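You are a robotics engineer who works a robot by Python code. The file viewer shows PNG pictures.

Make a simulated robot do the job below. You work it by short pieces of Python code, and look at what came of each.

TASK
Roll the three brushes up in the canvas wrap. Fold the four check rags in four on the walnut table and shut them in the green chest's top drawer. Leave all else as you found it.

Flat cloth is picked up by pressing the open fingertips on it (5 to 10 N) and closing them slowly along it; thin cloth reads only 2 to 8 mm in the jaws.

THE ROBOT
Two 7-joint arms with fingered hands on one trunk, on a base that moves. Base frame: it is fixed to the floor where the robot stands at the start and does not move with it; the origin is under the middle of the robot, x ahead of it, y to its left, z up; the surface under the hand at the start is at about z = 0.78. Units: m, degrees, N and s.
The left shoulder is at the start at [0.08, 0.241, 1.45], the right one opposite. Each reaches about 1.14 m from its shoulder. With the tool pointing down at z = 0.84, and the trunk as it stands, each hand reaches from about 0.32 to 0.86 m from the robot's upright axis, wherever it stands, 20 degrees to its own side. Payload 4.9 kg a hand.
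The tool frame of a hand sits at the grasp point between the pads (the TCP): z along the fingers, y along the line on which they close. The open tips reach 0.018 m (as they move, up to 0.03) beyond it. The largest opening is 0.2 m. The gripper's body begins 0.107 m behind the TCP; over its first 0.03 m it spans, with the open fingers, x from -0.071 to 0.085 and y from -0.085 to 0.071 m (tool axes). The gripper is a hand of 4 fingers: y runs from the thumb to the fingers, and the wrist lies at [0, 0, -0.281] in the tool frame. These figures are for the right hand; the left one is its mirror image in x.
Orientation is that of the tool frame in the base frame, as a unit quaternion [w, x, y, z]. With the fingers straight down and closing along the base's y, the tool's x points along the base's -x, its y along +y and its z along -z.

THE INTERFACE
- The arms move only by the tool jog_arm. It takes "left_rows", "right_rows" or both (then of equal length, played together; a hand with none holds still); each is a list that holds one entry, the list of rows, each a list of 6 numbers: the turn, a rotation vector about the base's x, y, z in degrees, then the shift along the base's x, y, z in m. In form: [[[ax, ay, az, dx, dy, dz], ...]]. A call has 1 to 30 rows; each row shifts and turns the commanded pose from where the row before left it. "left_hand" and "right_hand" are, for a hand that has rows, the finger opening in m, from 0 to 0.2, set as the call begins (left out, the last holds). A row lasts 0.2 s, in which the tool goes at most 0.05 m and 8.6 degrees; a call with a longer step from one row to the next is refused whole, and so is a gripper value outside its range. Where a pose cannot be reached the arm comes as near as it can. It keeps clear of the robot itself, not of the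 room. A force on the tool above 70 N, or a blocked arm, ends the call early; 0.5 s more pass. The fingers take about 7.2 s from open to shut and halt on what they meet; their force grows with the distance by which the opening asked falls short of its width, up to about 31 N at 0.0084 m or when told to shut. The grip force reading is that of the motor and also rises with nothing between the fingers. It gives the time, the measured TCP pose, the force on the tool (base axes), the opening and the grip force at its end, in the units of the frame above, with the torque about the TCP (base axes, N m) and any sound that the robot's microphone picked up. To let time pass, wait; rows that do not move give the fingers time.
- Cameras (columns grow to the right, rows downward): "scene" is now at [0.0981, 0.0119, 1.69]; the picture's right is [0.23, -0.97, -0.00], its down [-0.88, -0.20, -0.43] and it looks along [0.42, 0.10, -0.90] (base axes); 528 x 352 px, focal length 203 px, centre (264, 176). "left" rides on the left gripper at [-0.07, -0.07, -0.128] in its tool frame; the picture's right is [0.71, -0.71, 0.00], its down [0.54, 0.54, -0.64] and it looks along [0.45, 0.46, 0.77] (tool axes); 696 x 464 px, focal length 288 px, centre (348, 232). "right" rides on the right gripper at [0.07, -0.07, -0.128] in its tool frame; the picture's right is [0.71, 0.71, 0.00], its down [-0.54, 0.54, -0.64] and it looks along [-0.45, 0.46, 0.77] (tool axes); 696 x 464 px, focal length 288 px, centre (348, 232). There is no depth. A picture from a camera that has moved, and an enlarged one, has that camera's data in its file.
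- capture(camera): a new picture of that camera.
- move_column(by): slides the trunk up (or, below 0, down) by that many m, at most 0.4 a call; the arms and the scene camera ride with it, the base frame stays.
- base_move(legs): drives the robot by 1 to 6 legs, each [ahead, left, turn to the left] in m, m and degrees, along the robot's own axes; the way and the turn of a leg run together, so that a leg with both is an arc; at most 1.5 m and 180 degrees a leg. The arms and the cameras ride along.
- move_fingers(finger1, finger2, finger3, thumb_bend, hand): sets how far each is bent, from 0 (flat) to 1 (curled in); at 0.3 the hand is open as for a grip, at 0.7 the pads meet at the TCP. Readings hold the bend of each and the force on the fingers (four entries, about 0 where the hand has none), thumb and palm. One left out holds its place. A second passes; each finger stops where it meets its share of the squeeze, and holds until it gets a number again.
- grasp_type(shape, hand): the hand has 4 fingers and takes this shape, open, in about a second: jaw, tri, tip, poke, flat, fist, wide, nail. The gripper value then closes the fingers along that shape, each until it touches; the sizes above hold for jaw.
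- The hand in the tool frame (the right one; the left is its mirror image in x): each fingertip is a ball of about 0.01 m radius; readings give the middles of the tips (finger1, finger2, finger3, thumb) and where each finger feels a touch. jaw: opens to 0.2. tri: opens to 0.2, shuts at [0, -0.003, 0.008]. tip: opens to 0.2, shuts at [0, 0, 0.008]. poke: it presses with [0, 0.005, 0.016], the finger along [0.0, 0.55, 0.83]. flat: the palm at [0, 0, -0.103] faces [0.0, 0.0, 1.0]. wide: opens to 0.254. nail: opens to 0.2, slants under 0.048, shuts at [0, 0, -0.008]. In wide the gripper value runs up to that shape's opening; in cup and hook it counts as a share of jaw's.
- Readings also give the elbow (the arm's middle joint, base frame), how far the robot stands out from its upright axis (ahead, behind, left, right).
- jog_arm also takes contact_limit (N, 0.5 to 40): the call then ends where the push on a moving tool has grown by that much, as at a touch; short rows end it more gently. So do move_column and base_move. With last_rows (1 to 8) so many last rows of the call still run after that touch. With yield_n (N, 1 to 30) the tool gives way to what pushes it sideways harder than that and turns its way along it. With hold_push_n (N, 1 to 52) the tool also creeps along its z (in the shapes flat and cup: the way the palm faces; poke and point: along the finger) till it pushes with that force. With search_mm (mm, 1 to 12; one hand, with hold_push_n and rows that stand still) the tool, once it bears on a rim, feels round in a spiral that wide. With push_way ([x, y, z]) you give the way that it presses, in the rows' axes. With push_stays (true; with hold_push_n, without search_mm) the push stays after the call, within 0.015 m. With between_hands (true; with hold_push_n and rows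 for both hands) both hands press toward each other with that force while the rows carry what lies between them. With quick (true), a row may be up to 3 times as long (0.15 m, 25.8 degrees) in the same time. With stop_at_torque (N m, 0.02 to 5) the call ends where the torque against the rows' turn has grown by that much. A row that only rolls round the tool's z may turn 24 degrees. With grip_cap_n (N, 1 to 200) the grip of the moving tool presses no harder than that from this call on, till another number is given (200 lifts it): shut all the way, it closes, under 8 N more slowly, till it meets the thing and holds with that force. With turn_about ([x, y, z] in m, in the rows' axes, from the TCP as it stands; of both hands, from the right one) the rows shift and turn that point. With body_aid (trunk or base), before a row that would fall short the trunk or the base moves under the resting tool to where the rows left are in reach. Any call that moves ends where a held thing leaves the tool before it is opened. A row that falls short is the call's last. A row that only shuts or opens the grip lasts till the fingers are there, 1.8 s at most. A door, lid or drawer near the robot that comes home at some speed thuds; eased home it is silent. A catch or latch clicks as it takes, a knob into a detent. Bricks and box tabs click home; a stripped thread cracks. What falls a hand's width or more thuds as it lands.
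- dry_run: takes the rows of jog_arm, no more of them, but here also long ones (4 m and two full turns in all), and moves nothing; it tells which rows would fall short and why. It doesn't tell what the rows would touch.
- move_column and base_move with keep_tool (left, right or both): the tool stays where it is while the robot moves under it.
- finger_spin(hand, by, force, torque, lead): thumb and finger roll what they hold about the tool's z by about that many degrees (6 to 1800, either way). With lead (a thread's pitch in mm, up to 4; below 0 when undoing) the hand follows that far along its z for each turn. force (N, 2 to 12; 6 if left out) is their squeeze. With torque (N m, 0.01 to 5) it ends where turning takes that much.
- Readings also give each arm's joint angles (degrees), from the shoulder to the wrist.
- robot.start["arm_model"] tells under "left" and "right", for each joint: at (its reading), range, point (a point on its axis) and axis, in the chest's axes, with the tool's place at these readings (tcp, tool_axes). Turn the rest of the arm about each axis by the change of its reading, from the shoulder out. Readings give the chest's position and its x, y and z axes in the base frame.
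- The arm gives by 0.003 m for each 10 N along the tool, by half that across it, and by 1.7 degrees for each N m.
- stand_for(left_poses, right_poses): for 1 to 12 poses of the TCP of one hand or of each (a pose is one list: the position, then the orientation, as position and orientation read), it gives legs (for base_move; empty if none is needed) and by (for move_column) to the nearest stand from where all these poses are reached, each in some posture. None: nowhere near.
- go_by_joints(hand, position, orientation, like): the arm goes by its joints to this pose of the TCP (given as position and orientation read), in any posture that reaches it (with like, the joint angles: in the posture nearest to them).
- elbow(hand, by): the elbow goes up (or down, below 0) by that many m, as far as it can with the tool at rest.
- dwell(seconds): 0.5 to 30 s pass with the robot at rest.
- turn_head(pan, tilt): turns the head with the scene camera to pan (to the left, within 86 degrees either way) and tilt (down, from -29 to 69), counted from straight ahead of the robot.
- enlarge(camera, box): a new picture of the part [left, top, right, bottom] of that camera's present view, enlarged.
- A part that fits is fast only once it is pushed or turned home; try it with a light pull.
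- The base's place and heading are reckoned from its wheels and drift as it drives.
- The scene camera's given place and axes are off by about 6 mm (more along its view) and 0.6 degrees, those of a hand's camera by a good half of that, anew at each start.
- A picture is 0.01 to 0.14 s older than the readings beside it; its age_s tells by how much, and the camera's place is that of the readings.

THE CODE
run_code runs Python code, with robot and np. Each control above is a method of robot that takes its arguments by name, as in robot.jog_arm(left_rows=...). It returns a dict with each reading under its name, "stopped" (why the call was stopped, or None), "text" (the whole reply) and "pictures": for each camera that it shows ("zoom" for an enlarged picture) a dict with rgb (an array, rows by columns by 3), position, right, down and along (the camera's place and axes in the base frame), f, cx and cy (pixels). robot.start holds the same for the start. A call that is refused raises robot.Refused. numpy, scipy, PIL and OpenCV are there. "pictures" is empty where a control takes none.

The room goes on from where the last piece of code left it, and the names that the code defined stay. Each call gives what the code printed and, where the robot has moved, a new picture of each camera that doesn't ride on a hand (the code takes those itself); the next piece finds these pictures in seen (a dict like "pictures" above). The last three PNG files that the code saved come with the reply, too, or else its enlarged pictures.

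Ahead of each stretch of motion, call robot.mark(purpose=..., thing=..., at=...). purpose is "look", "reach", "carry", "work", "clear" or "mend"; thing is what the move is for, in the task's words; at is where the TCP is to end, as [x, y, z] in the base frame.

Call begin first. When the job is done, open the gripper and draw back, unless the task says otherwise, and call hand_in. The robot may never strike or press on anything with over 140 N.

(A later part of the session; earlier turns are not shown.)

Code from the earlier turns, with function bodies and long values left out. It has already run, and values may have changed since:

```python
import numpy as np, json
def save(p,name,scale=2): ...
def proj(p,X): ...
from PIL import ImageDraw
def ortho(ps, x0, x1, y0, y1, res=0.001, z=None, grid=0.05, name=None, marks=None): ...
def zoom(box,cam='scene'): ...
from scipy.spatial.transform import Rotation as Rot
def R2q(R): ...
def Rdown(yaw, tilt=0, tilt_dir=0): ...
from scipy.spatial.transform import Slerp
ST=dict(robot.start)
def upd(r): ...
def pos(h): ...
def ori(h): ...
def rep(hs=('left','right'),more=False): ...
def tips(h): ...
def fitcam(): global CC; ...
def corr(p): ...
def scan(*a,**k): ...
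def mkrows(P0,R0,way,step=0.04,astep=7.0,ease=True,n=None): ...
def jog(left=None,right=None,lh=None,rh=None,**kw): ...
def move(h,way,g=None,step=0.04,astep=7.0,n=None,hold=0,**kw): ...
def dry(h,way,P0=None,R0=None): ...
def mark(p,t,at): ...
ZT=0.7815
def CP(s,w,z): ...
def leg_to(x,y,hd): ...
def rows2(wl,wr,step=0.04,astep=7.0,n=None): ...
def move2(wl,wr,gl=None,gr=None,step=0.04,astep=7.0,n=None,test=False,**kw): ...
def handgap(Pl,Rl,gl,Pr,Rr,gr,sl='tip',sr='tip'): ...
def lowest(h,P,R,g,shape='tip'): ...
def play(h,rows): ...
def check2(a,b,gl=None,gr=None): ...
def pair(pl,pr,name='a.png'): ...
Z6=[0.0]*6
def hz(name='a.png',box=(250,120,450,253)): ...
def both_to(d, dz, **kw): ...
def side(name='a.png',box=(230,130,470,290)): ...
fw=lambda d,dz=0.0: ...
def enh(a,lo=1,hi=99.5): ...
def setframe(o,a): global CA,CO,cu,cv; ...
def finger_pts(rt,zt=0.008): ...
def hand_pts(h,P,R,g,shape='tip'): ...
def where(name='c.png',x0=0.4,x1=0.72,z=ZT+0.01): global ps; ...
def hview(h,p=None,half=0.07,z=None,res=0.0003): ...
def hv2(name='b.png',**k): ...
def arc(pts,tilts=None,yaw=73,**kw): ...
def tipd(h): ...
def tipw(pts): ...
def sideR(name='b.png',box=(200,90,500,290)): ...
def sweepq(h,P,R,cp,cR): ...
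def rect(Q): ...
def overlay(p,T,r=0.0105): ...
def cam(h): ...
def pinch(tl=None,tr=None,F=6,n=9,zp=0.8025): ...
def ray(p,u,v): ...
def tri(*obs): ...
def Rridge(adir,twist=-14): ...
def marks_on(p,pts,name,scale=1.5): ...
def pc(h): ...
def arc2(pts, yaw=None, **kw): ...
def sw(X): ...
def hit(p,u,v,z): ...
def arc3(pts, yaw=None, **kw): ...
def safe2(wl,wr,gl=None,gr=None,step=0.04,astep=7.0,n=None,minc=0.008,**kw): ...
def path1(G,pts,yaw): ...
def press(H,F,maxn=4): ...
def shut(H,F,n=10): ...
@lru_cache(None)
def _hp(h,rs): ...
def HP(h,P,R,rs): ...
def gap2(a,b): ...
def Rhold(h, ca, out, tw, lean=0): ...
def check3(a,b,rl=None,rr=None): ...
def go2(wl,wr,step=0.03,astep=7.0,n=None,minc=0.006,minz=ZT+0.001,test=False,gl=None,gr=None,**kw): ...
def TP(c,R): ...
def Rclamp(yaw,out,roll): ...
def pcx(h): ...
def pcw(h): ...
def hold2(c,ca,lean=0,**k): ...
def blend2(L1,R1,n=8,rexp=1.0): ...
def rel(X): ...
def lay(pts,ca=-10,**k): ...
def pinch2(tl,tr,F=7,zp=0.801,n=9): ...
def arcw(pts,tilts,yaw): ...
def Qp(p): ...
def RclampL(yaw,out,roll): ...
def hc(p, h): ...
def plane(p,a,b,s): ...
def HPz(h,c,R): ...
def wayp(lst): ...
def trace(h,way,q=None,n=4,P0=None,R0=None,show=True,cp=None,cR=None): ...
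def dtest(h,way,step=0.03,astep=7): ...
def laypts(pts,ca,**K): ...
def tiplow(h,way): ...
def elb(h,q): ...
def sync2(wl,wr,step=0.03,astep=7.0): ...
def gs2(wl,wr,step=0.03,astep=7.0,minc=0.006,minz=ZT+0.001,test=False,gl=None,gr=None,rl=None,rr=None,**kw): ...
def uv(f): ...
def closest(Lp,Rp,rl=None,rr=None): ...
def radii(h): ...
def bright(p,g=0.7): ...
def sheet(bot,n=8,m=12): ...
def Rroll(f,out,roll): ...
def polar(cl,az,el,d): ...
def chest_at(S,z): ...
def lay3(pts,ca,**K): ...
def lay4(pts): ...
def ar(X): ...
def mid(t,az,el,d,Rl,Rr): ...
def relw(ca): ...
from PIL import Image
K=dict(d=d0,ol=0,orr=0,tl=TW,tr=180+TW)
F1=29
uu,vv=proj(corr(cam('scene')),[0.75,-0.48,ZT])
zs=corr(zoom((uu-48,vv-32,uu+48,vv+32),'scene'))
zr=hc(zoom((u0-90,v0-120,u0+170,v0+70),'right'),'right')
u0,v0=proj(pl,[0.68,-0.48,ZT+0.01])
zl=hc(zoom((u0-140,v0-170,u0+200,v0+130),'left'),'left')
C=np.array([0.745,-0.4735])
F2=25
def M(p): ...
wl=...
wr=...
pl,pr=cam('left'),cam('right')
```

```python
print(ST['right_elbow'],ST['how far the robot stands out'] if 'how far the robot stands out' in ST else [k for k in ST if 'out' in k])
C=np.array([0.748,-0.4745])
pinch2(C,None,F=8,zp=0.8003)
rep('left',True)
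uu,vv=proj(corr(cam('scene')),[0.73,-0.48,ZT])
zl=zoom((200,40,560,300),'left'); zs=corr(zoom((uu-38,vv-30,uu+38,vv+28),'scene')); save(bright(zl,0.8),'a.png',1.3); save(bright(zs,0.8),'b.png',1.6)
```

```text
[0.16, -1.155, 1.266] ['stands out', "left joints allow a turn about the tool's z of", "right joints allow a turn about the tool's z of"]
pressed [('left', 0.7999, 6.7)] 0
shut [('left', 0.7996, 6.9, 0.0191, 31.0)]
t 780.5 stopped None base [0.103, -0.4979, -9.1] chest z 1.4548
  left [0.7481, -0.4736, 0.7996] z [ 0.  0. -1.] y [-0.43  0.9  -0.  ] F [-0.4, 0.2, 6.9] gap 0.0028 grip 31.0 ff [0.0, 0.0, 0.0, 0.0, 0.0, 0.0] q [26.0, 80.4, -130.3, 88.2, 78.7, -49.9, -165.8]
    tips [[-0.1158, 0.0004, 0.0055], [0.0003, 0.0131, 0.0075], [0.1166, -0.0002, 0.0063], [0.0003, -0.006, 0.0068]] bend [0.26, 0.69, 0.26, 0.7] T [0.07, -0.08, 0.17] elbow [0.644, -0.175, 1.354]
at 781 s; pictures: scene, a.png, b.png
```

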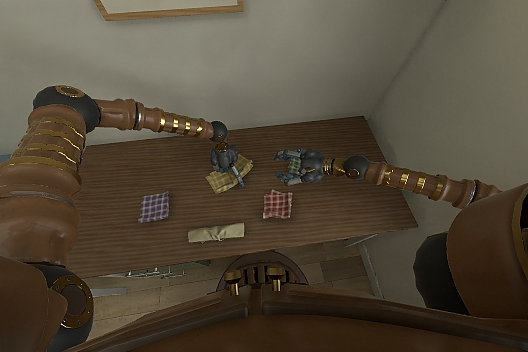

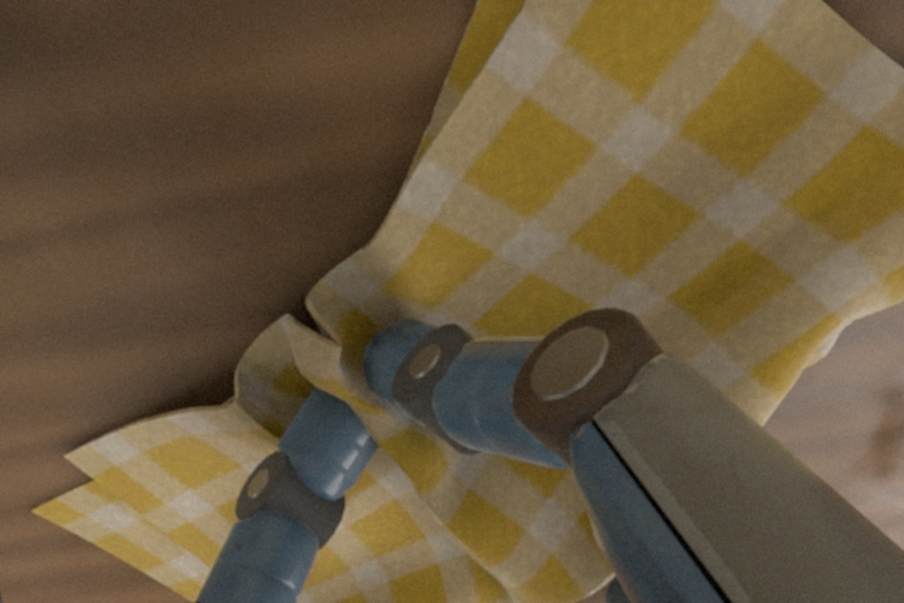

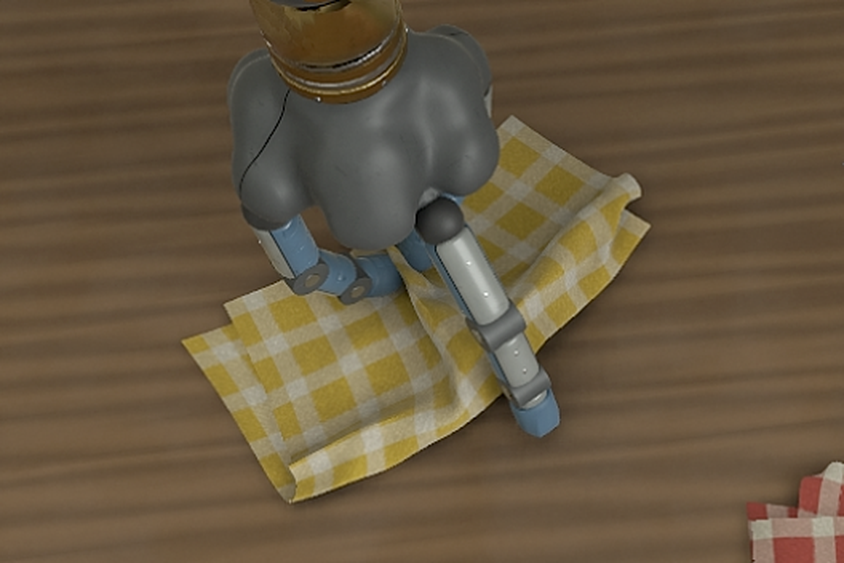

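```python
OL=pcx('left'); OR=np.array([0,0,0.008])
u2,v2=uv(-65); c=np.array([*C,0.793]); Apt=np.array([0.735,-0.485,0.975]); F3=-33; u3,v3=uv(F3)
wl=[HPz('left',c-0.008*v2+[0,0,0.05],Rhold('left',-65,2,0)),HPz('left',c-0.022*v2+[0,0,0.11],Rhold('left',-62,11,0)),HPz('left',c-0.03*v2+[0,0,0.168],Rhold('left',-52,24,0)),HPz('left',Apt,Rhold('left',F3,36,0))]
R0=(pos('right'),ori('right'))
wr=[R0,R0,TP((0.615,-0.675,0.962),Rhold('right',-35,68,180)),TP(Apt-0.175*v3+[0,0,-0.03],Rhold('right',F3,80,180))]
qr=trace('right',wr,show=False); print(trace('left',wl,show=False),qr,elb('right',qr))
mark('work','yellow check rag',wl[-1][0])
if elb('right',qr)[0][1]>-1.2: r=gs2(wl,wr,step=0.022,astep=6)
rep(); print(tipd('left'),ST['right_elbow'])
zl=hc(zoom((230,10,500,260),'left'),'left'); zr=hc(zoom((240,45,450,205),'right'),'right')
uu,vv=proj(corr(robot.capture(camera='scene')['pictures']['scene']),Apt-0.04*v3-[0,0,0.06]); zs=corr(zoom((uu-26,vv-24,uu+26,vv+24),'scene'))
save(bright(zl,0.8),'a.png',1.6); save(bright(zr,0.8),'b.png',1.6); save(bright(zs,0.8),'c.png',2)
```

```text
[  49.7   59.7  -90.3   90.5   94.4  -80.1 -166.1] [  96.5   38.5 -126.2  105.6  114.9  -33.9   -0. ] [[ 0.105 -1.006  1.09 ]
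 [ 0.485 -0.87   0.995]]
NOT MOVED 14 [0.179 0.172 0.166 0.158 0.146 0.136 0.121 0.105 0.089 0.078 0.07  0.067
 0.068 0.068] 0.7897 left hand would fall short: row 6, 7, 8, 9 (row 6: joint 7 at its end (1 is at the shoulder); short by 0.014 m and 2.0 degrees; another posture of the arm reaches the last pose; with body_aid the robot looks for a place from which the rows are in reach)
left fingertips at the last pose, as now bent (base frame): [[0.789, -0.407, 0.904], [0.727, -0.479, 0.972], [0.687, -0.565, 1.041], [0.743, -0.49, 0.972]]
right fingertips at the last pose, as now bent (base frame): [[0.645, -0.624, 0.994], [0.6
t 780.5 stopped None base [0.103, -0.4979, -9.1] chest z 1.4548
  left [0.7481, -0.4736, 0.7996] z [ 0.  0. -1.] y [-0.43  0.9  -0.  ] F [-0.4, 0.2, 6.9] gap 0.0028 grip 31.0 ff [0.0, 0.0, 0.0, 0.0, 0.0, 0.0] q [26.0, 80.4, -130.3, 88.2, 78.7, -49.9, -165.8]
  right [0.5971, -0.7058, 0.975] z [ 0.51  0.68 -0.53] y [ 0.8 -0.6 -0. ] F [1.4, -0.5, 0.1] gap 0.0505 grip 0.0 ff [0.0, 0.0, 0.0, 0.0, 0.0, 0.1] q [82.5, 68.8, -129.4, 124.5, 67.4, -16.4, 68.6]
0.0191 [0.163, -1.156, 1.269]
at 781 s; pictures: scene, a.png, b.png, c.png
```

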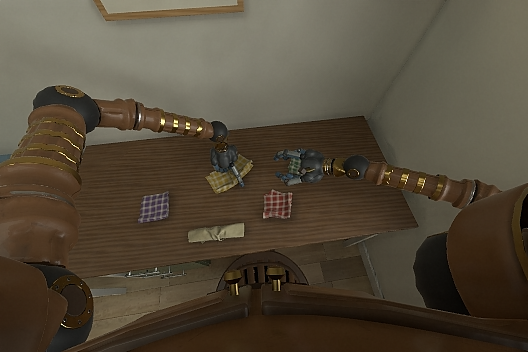

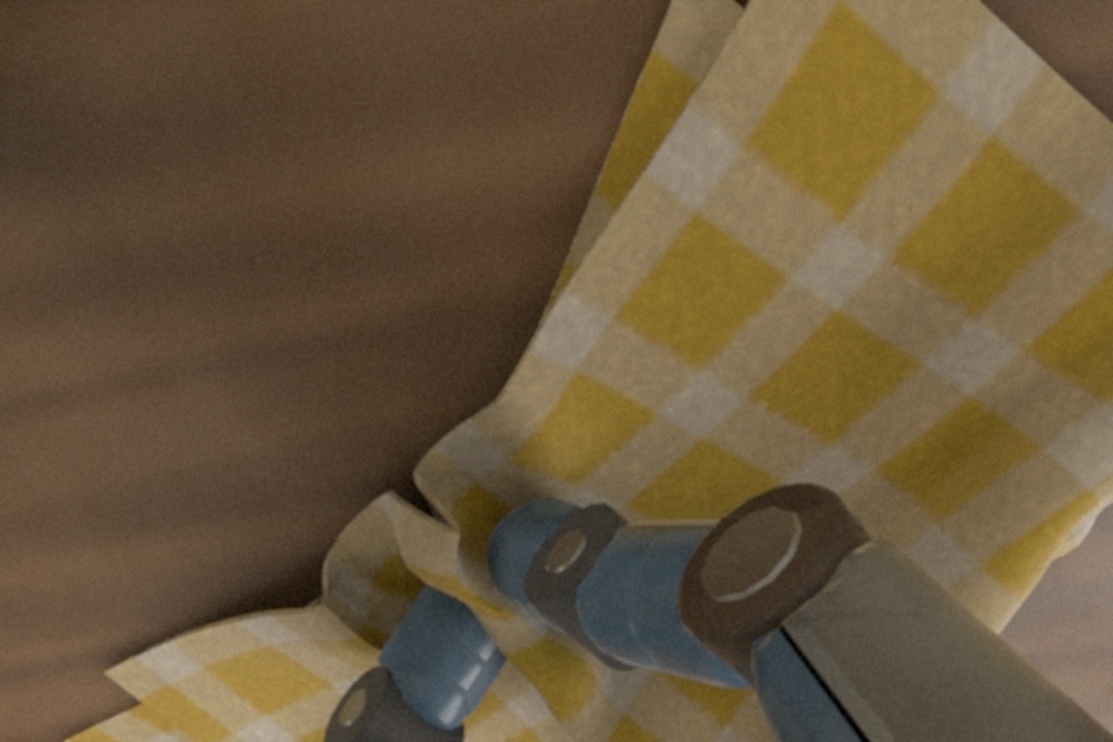

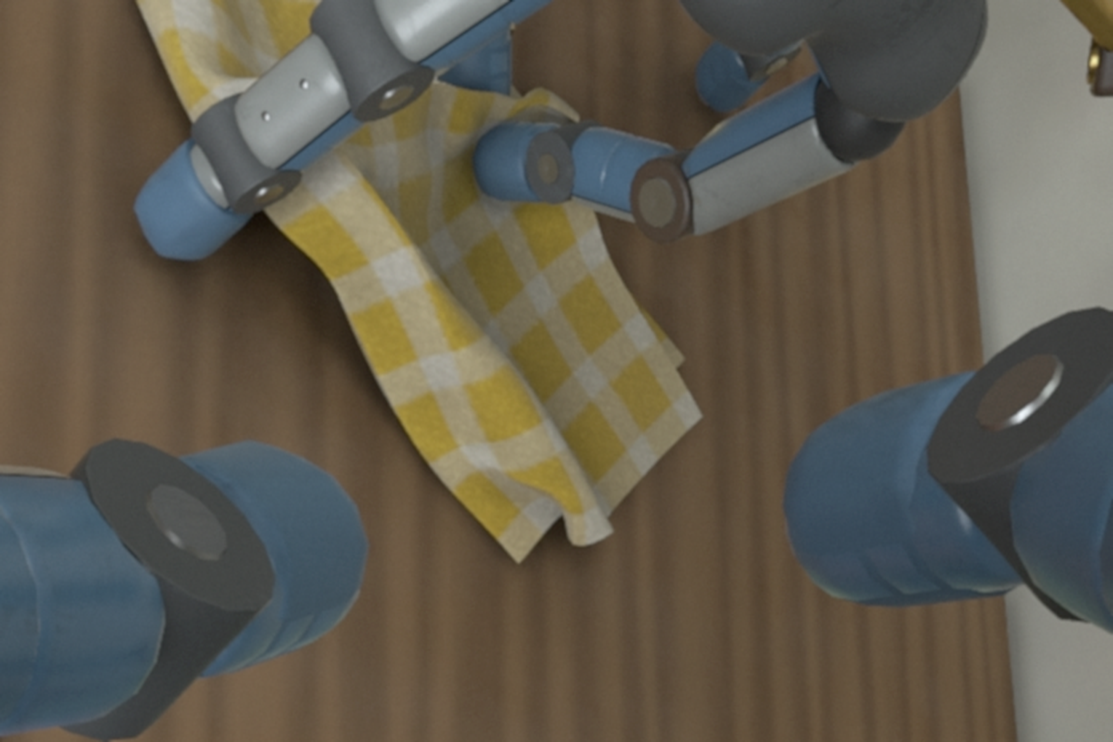

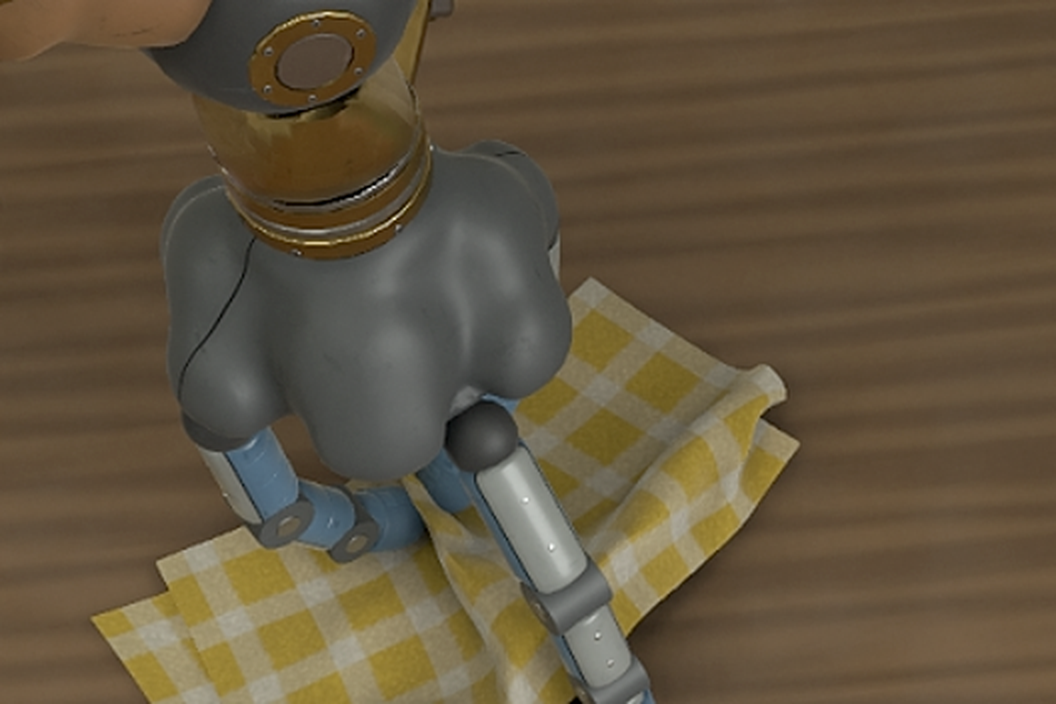

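```python
F3=-28; u3,v3=uv(F3)
wl=[HPz('left',c-0.008*v2+[0,0,0.05],Rhold('left',-63,1,0)),HPz('left',c-0.022*v2+[0,0,0.11],Rhold('left',-55,8,0)),HPz('left',c-0.03*v2+[0,0,0.168],Rhold('left',-42,21,0)),HPz('left',Apt,Rhold('left',F3,36,0))]
wr=[R0,R0,TP((0.625,-0.68,0.962),Rhold('right',-32,68,180)),TP(Apt-0.175*v3+[0,0,-0.03],Rhold('right',F3,80,180))]
qr=trace('right',wr,show=False); print(trace('left',wl),qr,elb('right',qr))
mark('work','yellow check rag',wl[-1][0])
r=None
if elb('right',qr)[0][1]>-1.2: r=gs2(wl,wr,step=0.022,astep=6)
rep(); print(tipd('left'),ST['right_elbow'])
if r:
    zl=hc(zoom((230,10,500,260),'left'),'left'); zr=hc(zoom((240,45,450,205),'right'),'right')
    uu,vv=proj(corr(robot.capture(camera='scene')['pictures']['scene']),Apt-0.04*v3-[0,0,0.06]); zs=corr(zoom((uu-26,vv-24,uu+26,vv+24),'scene'))
    save(bright(zl,0.8),'a.png',1.6); save(bright(zr,0.8),'b.png',1.6); save(bright(zs,0.8),'c.png',2)
```

```text
left [ 0.743 -0.481  0.85 ] [  27.    84.3 -127.7   92.6   82.   -52.7 -164.1] 0.0 0.0
left [ 0.731 -0.486  0.91 ] [  31.5   87.  -122.3   96.1   91.6  -55.7 -163.3] 0.0 0.0
left [ 0.725 -0.487  0.968] [  39.4   86.  -115.3   96.8  104.7  -57.6 -163.8] 0.0 0.0
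left [ 0.74  -0.483  0.981] [  47.7   79.  -110.7   93.   114.6  -56.4 -166.8] 0.0 0.0
[  47.7   79.  -110.7   93.   114.6  -56.4 -166.8] [  51.6   76.3 -145.3  100.9   57.2   37.7   88.7] [[ 0.371 -1.108  1.316]
 [ 0.519 -0.891  0.995]]
t 784.4 stopped None base [0.103, -0.4979, -9.1] chest z 1.4555
  left [0.7406, -0.4818, 0.9779] z [-0.27 -0.52 -0.81] y [-0.88  0.47 -0.  ] F [1.0, -2.9, -1.5] gap 0.0028 grip 30.7 ff [0.1, 0.0, 0.1, 0.0, 0.0, 0.1] q [48.1, 79.6, -111.5, 94.1, 114.5, -55.3, -166.5]
  right [0.6505, -0.646, 0.9455] z [ 0.46  0.87 -0.17] y [ 0.88 -0.47  0.  ] F [1.7, -1.3, -2.7] gap 0.0505 grip 0.0 ff [0.0, 0.1, 0.1, 0.0, 0.0, 0.0] q [55.2, 73.9, -142.5, 101.4, 50.5, 33.9, 92.2]
0.0189 [0.347, -1.116, 1.3]
at 784 s; pictures: scene, a.png, b.png, c.png
```

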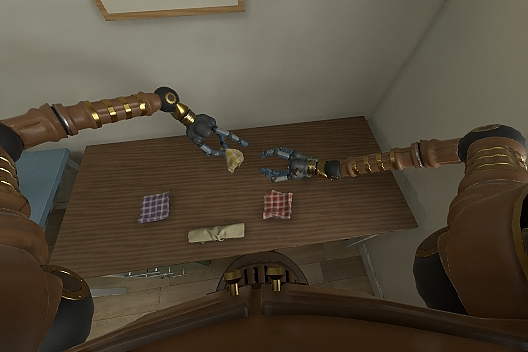

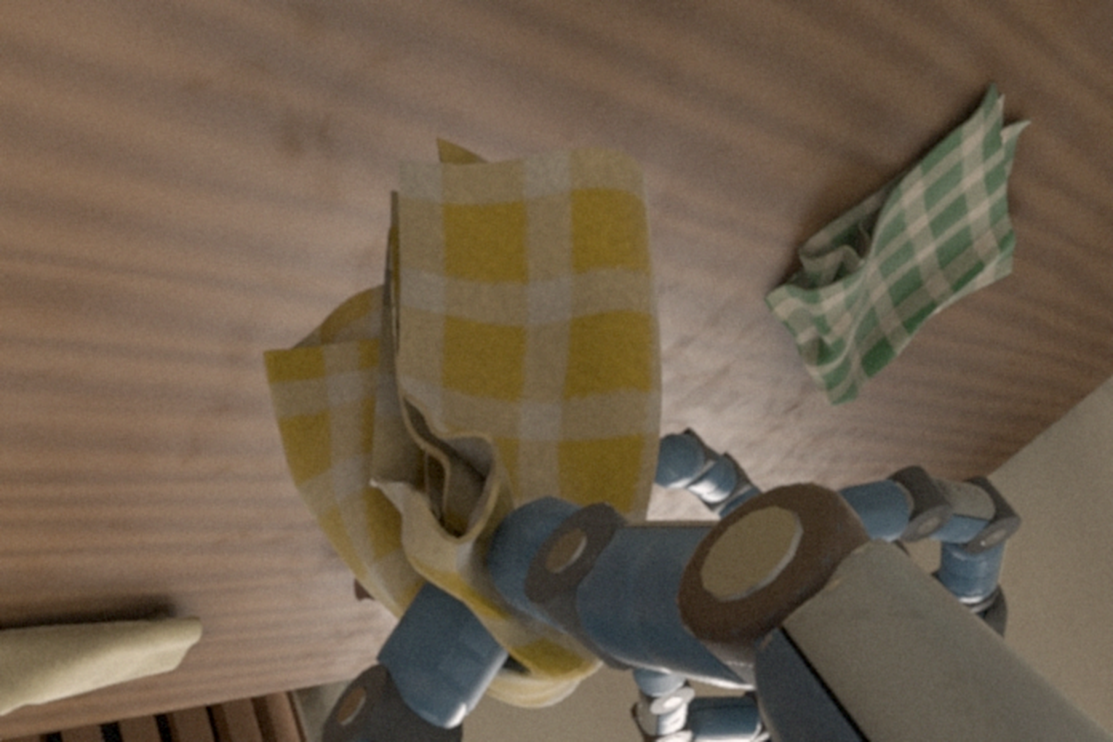

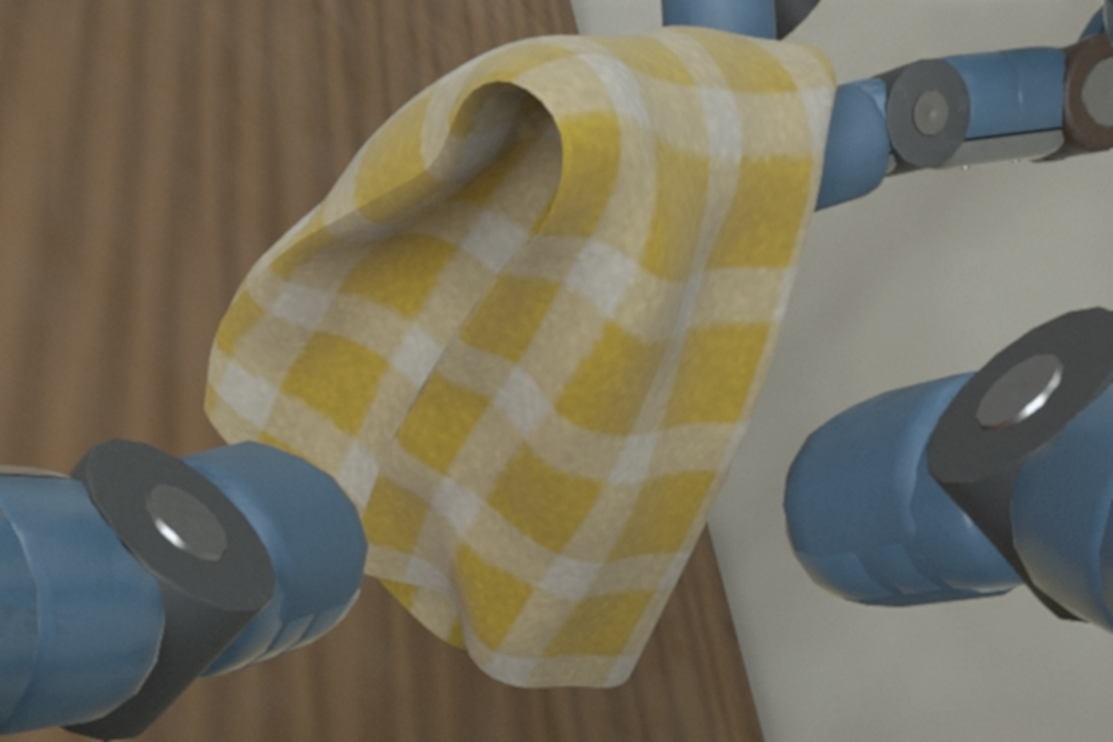

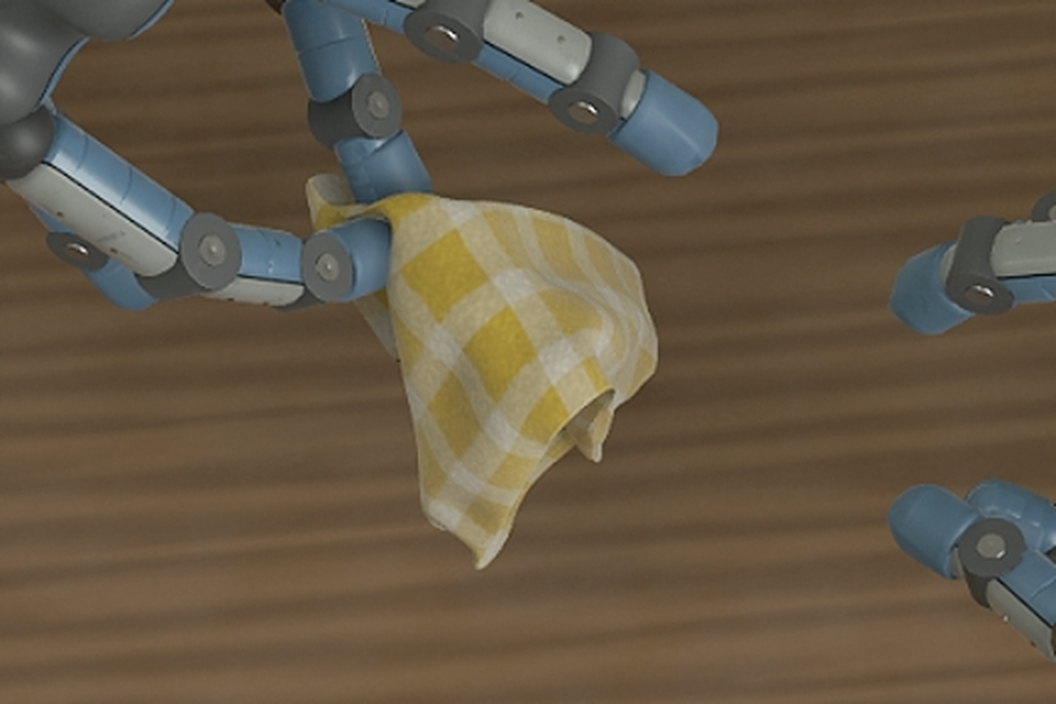

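```python
A0=pcw('left'); G={}
def ar(X): return np.round([(X-A0)@u3,(X-A0)@v3,X[2]-A0[2]],3)
print(A0, ar(np.array(zr['position'])), ar(np.array(zs['position'])), ar(np.array(zl['position'])))
P={'a':(500,84),'b':(555,120),'c':(428,150),'d':(605,270),'e':(610,85),'f':(210,410),'g':(628,682),'h':(833,70),'i':(480,665)}
im=Image.fromarray(bright(zs,0.8)['rgb'].astype(np.uint8)).resize((1056,704),Image.BICUBIC); dr=ImageDraw.Draw(im)
cols=['red','lime','cyan','magenta','blue','white','orange','black','purple']
for (k,(u,v)),col in zip(P.items(),cols):
    o,d=ray(zr,u/1.6,v/1.6); L=[]
    for t in np.arange(0.18,0.345,0.02):
        X=o+d*t; q=proj(zs,X)*2; L.append(tuple(q)); dr.ellipse([q[0]-2,q[1]-2,q[0]+2,q[1]+2],fill=col)
    dr.line(L,fill=col); dr.text((L[0][0]+5,L[0][1]),k,fill=col)
im.save('a.png')
print(proj(zr,A0)*1.6, proj(zr,A0-[0,0,0.1])*1.6)
```

```text
[ 0.73574327 -0.48368924  0.97181001] [-0.069 -0.298  0.064] [-0.45  -0.282  0.721] [0.073 0.136 0.068]
[762.4634551  125.00752538] [441.66735097 429.01437502]
at 784 s; pictures: a.png
```

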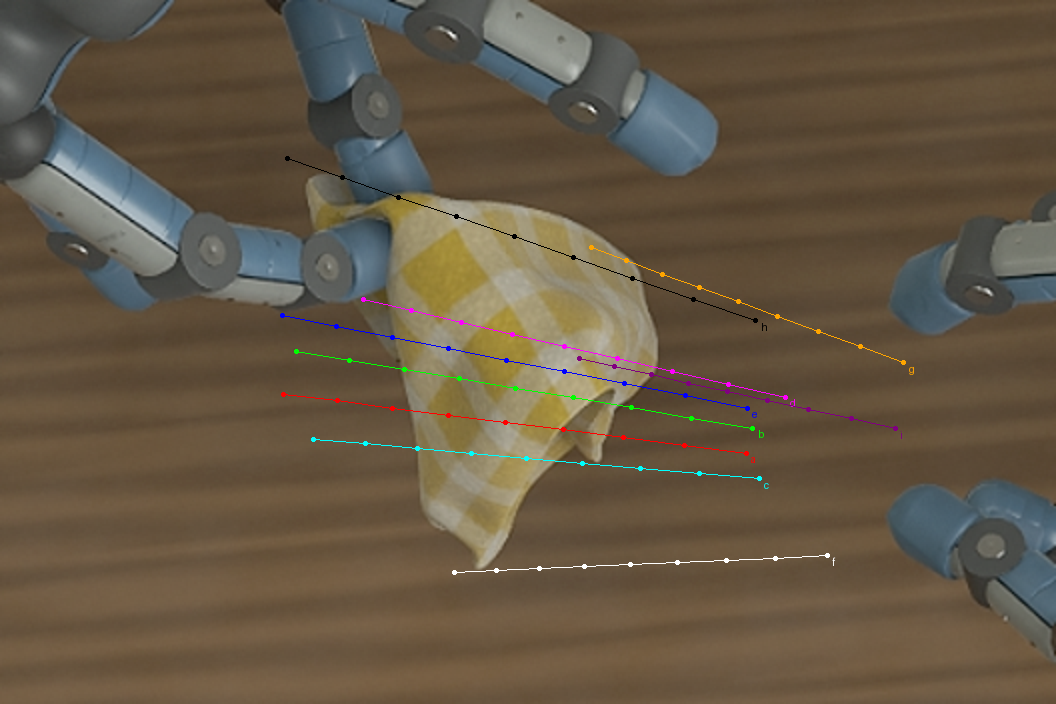

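```python
for nm,a,b in (('rim a',(562,428),(500,84)),('rim b',(590,399),(555,120)),('rim c',(545,460),(428,150)),('x e',(556,366),(610,85)),('near end',(480,567),(210,410)),('far g',(632,262),(628,682)),('h',(425,198),(833,70)),('d',(622,358),(605,270)),('i',(655,372),(480,665))):
    X=tri((zs,a[0]/2,a[1]/2),(zr,b[0]/1.6,b[1]/1.6)); G[nm]=X[0]; print(nm,X,ar(X[0]),np.round(proj(zl,X[0])*1.6))
```

```text
rim a (array([ 0.6605, -0.5228,  0.9612]), [0.0002, 0.0002]) [-0.048 -0.07  -0.011] [513. 695.]
rim b (array([ 0.6652, -0.5324,  0.9658]), [0.0002, 0.0002]) [-0.039 -0.076 -0.006] [553. 693.]
rim c (array([ 0.6628, -0.5161,  0.9427]), [0.0, 0.0]) [-0.049 -0.063 -0.029] [471. 643.]
x e (array([ 0.6739, -0.5248,  0.9725]), [0.0005, 0.0005]) [-0.035 -0.065  0.001] [553. 705.]
near end (array([ 0.6834, -0.4878,  0.8513]), [0.0006, 0.0006]) [-0.044 -0.028 -0.121] [289. 369.]
far g (array([ 0.7648, -0.5569,  0.8848]), [0.0001, 0.0001]) [ 0.06  -0.051 -0.087] [649. 207.]
h (array([ 0.7261, -0.4984,  0.9913]), [0.0011, 0.0011]) [-0.002 -0.018  0.019] [587. 697.]
d (array([ 0.6826, -0.5442,  0.9567]), [0.0002, 0.0002]) [-0.019 -0.078 -0.015] [596. 629.]
i (array([ 0.7285, -0.556 ,  0.873 ]), [0.0006, 0.0006]) [ 0.028 -0.067 -0.099] [567. 296.]
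at 784 s; pictures: none, as the robot has not moved
```

```python
mark('reach','yellow check rag',[0.725,-0.544,0.942])
upd(robot.move_fingers(hand='left',finger1=0.47,finger2=0.76,thumb_bend=0.76,finger3=0.0))
OL=pcx('left'); A0=pcw('left'); F3=10; u3,v3=uv(F3)
Pc=A0-0.022*u3-0.057*v3+[0,0,-0.030]; FB=F3-32; Rb=Rhold('right',FB,86,180); zb=Rb.apply([0,0,1]); print(Pc)
wl=[HPz('left',A0,Rhold('left',f,36,0)) for f in (-15,-2,10)]
P1=TP(Pc-0.07*zb,Rhold('right',FB,85,180)); R0=(pos('right'),ori('right'))
sl=Slerp([0,1],Rot.concatenate([R0[1],P1[1]]))
wr=[(R0[0]*(1-t)+P1[0]*t,sl(t)) for t in (0.15,0.5,1.0)]
qr=trace('right',wr,show=False); print(trace('left',wl,show=False),qr,elb('right',qr))
r=gs2(wl,wr,step=0.022,astep=4.5)
rep(); print(tipd('left'),ST['right_elbow'],radii('left'))
if r:
    zl=hc(zoom((230,10,500,260),'left'),'left'); zr=hc(zoom((220,45,490,265),'right'),'right')
    uu,vv=proj(corr(robot.capture(camera='scene')['pictures']['scene']),Pc); zs=corr(zoom((uu-26,vv-24,uu+26,vv+24),'scene'))
    save(bright(zl,0.8),'a.png',1.6); marks_on(bright(zr,0.8),{'Pc':Pc,'A':A0},'b.png',1.6); marks_on(bright(zs,0.8),{'Pc':Pc,'A':A0},'c.png',2)
```

```text
[ 0.72512509 -0.54376774  0.94287405]
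[  52.5   87.6 -122.4  111.6   84.   -25.7 -104.5] [  44.4   73.1 -141.3   89.2   47.    45.   101.7] [[ 0.414 -1.067  1.295]
 [ 0.592 -0.875  0.973]]
t 789.3 stopped None base [0.103, -0.4979, -9.1] chest z 1.4543
  left [0.7385, -0.4806, 0.977] z [ 0.1  -0.58 -0.81] y [-0.99 -0.17 -0.  ] F [-1.2, -0.7, 0.1] gap 0.053 grip 0.1 ff [0.1, 0.1, 0.0, 0.0, 0.0, 0.0] q [51.6, 90.0, -124.3, 112.3, 84.7, -22.8, -104.0]
  right [0.6961, -0.6164, 0.9485] z [ 0.37  0.92 -0.1 ] y [ 0.93 -0.37 -0.01] F [-1.2, -2.7, -1.1] gap 0.0505 grip 0.0 ff [0.0, 0.0, 0.0, 0.0, 0.1, 0.0] q [47.9, 71.1, -138.1, 90.5, 40.3, 41.1, 105.8]
0.018 [0.391, -1.079, 1.281] (0.067, 0.011, 0.146, 0.007)
at 789 s; pictures: scene, a.png, b.png, c.png
```

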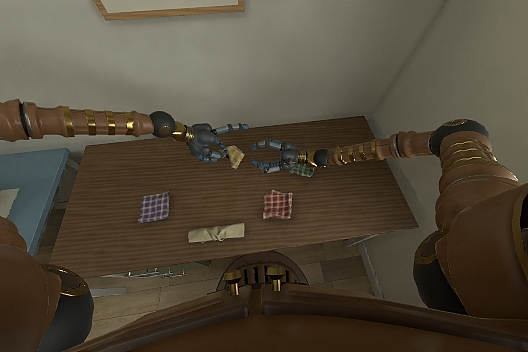

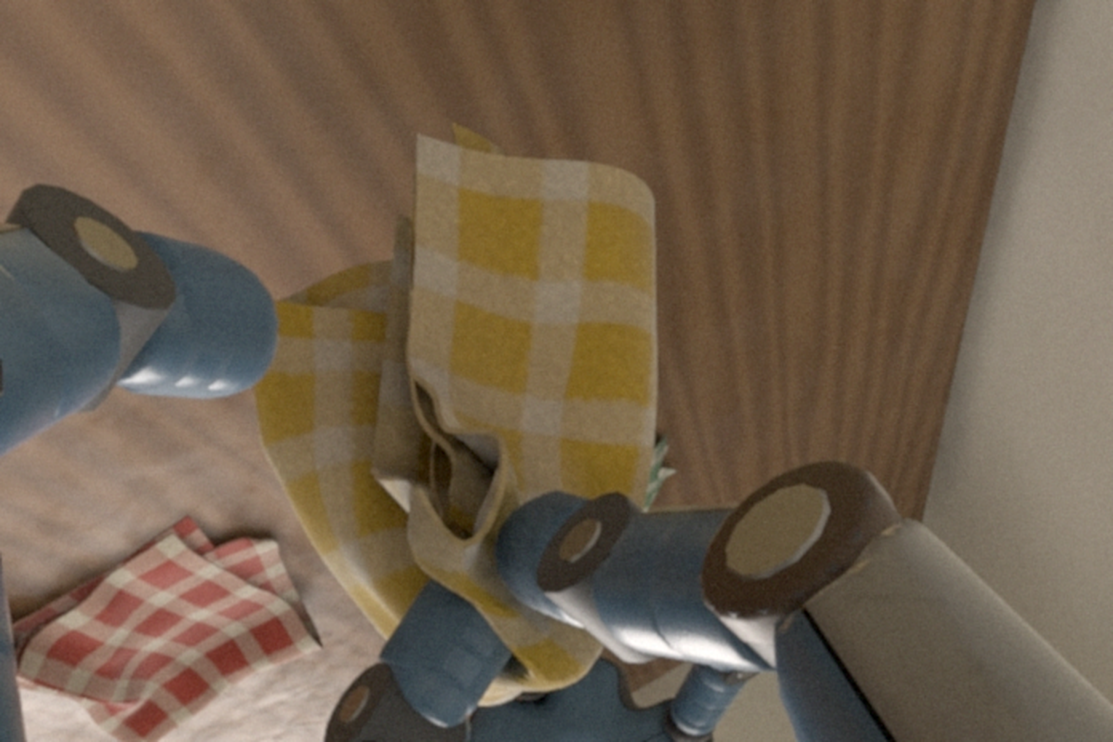

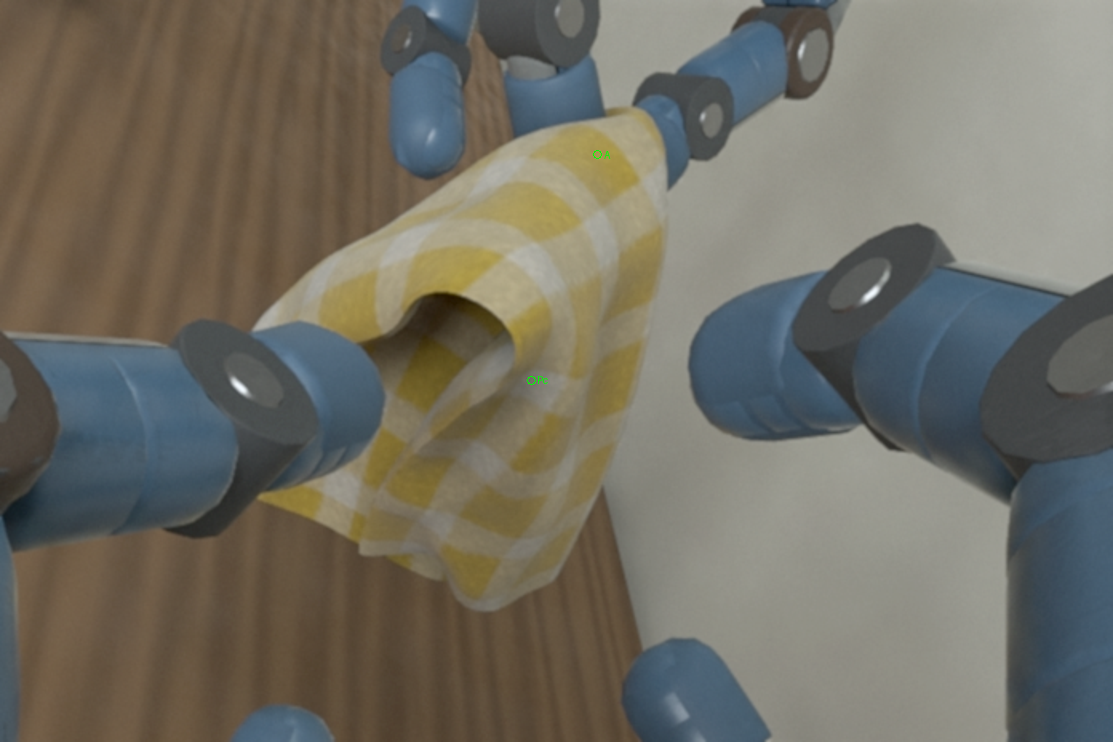

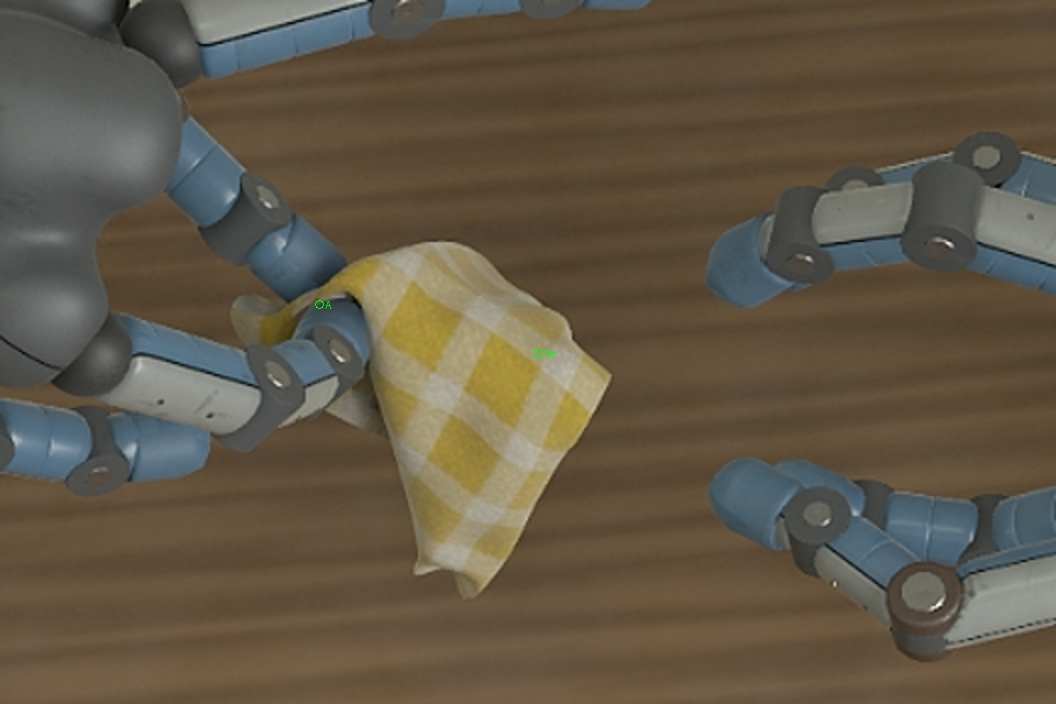

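```python
A0=pcw('left'); uB,vB=uv(FB)
def br(X): return np.round([(X-Pc)@uB,(X-Pc)@vB,X[2]-Pc[2]],3)
P={'a':(445,292),'b':(505,330),'c':(390,335),'e':(535,268),'f':(400,250),'g':(515,370),'h':(600,240),'i':(545,390)}
im=Image.fromarray(bright(zs,0.8)['rgb'].astype(np.uint8)).resize((1056,704),Image.BICUBIC); dr=ImageDraw.Draw(im)
for (k,(u,v)),col in zip(P.items(),cols):
    o,d=ray(zr,u/1.6,v/1.6); L=[]
    for t in np.arange(0.16,0.29,0.02):
        X=o+d*t; q=proj(zs,X)*2; L.append(tuple(q)); dr.ellipse([q[0]-2,q[1]-2,q[0]+2,q[1]+2],fill=col)
    dr.line(L,fill=col); dr.text((L[0][0]+5,L[0][1]),k,fill=col)
im.save('a.png'); print(br(A0),[br(t) for t in tips('right')])
```

```text
[-0.011  0.06   0.029] [array([ 0.001, -0.066,  0.055]), array([ 0.042, -0.07 ,  0.005]), array([-0.   , -0.076, -0.062]), array([-0.043, -0.07 ,  0.005])]
at 789 s; pictures: a.png
```

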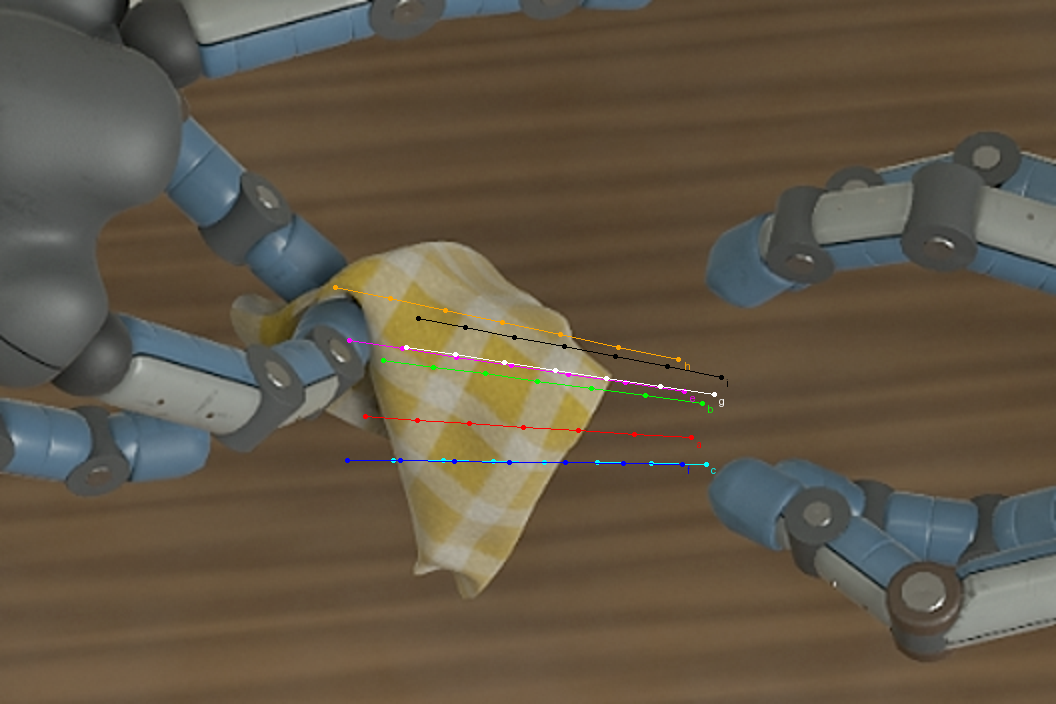

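```python
for nm,a,b in (('rim a',(583,430),(445,292)),('rim b',(606,389),(505,330)),('rim c',(548,462),(390,335)),('x e',(563,374),(535,268)),('x f',(520,458),(400,250)),('rim g',(606,378),(515,370)),('h',(480,315),(600,240)),('i',(572,347),(545,390))):
    X=tri((zs,a[0]/2,a[1]/2),(zr,b[0]/1.6,b[1]/1.6)); G[nm]=X[0]; print(nm,X,br(X[0]))
```

```text
rim a (array([ 0.6882, -0.5509,  0.9532]), [0.0002, 0.0002]) [-0.032 -0.02   0.01 ]
rim b (array([ 0.6974, -0.5601,  0.9581]), [0.0002, 0.0002]) [-0.02  -0.026  0.015]
rim c (array([ 0.6936, -0.5394,  0.9319]), [0.0001, 0.0001]) [-0.031 -0.008 -0.011]
x e (array([ 0.7002, -0.5486,  0.9665]), [0.0, 0.0]) [-0.021 -0.014  0.024]
x f (array([ 0.6875, -0.5312,  0.9457]), [0.0007, 0.0007]) [-0.04  -0.002  0.003]
rim g (array([ 0.7051, -0.5612,  0.9525]), [0.0001, 0.0001]) [-0.012 -0.024  0.01 ]
h (array([ 0.722 , -0.5287,  0.9721]), [0.0004, 0.0004]) [-0.009  0.013  0.029]
i (array([ 0.7213, -0.5537,  0.9482]), [0.0002, 0.0002]) [ 0.    -0.011  0.005]
at 789 s; pictures: none, as the robot has not moved
```

```python
Pc2=Pc-0.017*uB+0.006*vB+[0,0,-0.004]; Rb=Rhold('right',FB,86,180,-16); zb=Rb.apply([0,0,1])
mark('reach','yellow check rag',Pc2)
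Lh=(pos('left'),ori('left'))
wr=[TP(Pc2-0.045*zb,Rhold('right',FB,86,180,-12)),TP(Pc2,Rb)]
print(trace('right',wr,show=False))
r=gs2([Lh]*2,wr,step=0.018,astep=5)
rep('right'); print(radii('left'),radii('right'))
zr=hc(zoom((230,60,500,290),'right'),'right'); zs=corr(zoom((uu-26,vv-28,uu+34,vv+24),'scene')); zl=hc(zoom((230,10,500,260),'left'),'left')
pair(bright(zl,0.8),bright(zr,0.8),'a.png'); save(bright(zs,0.8),'b.png',2)
```

```text
[  45.5   62.3 -131.    88.3   36.3   34.3   89.8]
t 791.4 stopped None base [0.103, -0.498, -9.1] chest z 1.4543
  right [0.7079, -0.539, 0.9395] z [ 0.39  0.92 -0.06] y [ 0.89 -0.36  0.28] F [2.7, -3.5, -1.2] gap 0.0505 grip 0.1 ff [0.0, 0.0, 0.0, 0.2, 0.1, 0.0] q [46.1, 61.8, -130.9, 88.8, 35.9, 34.1, 89.3]
(0.067, 0.011, 0.146, 0.007) (0.05, 0.042, 0.068, 0.043)
at 791 s; pictures: scene, a.png, b.png
```

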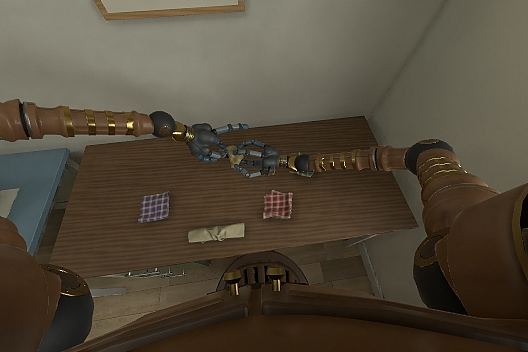

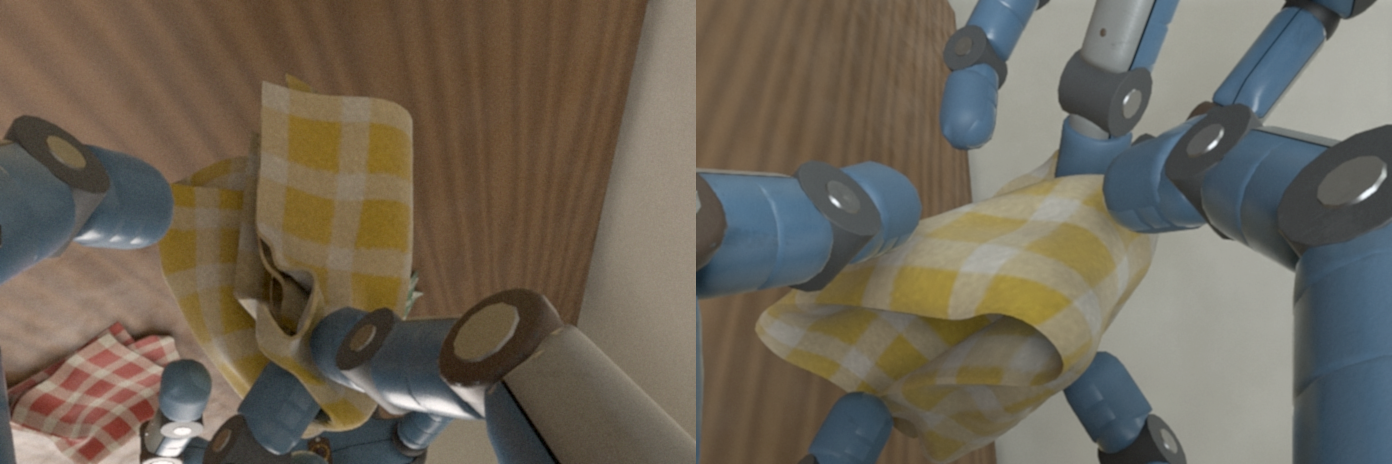

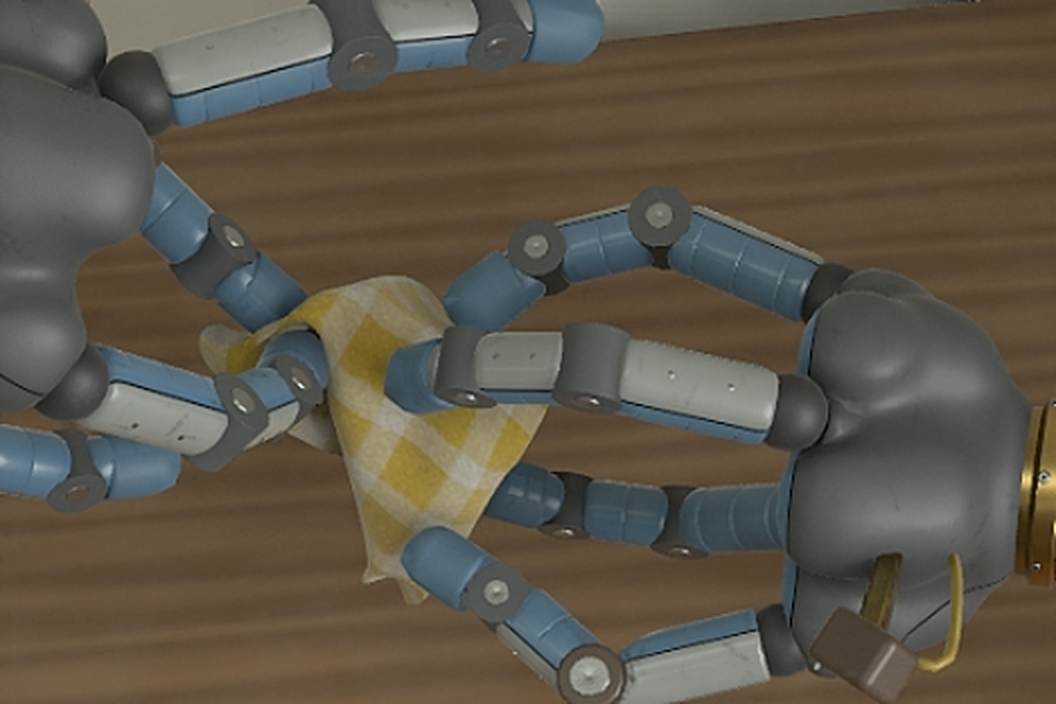

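```python
upd(robot.move_fingers(hand='right',finger2=0.76,thumb_bend=0.76))
print(tipd('right'),ar(pcw('right')),np.linalg.norm(pcw('left')-pcw('right')),pcw('left'),pcw('right'))
zr=hc(zoom((230,60,500,290),'right'),'right'); zs=corr(zoom((uu-26,vv-28,uu+34,vv+24),'scene')); zl=hc(zoom((230,10,500,260),'left'),'left')
pair(bright(zl,0.8),bright(zr,0.8),'a.png'); save(bright(zs,0.8),'b.png',2)
```

```text
0.0206 [-0.029 -0.048 -0.031] 0.06394592548082433 [ 0.73793282 -0.48402722  0.97187031] [ 0.71750348 -0.53630541  0.94123186]
at 793 s; pictures: scene, a.png, b.png
```

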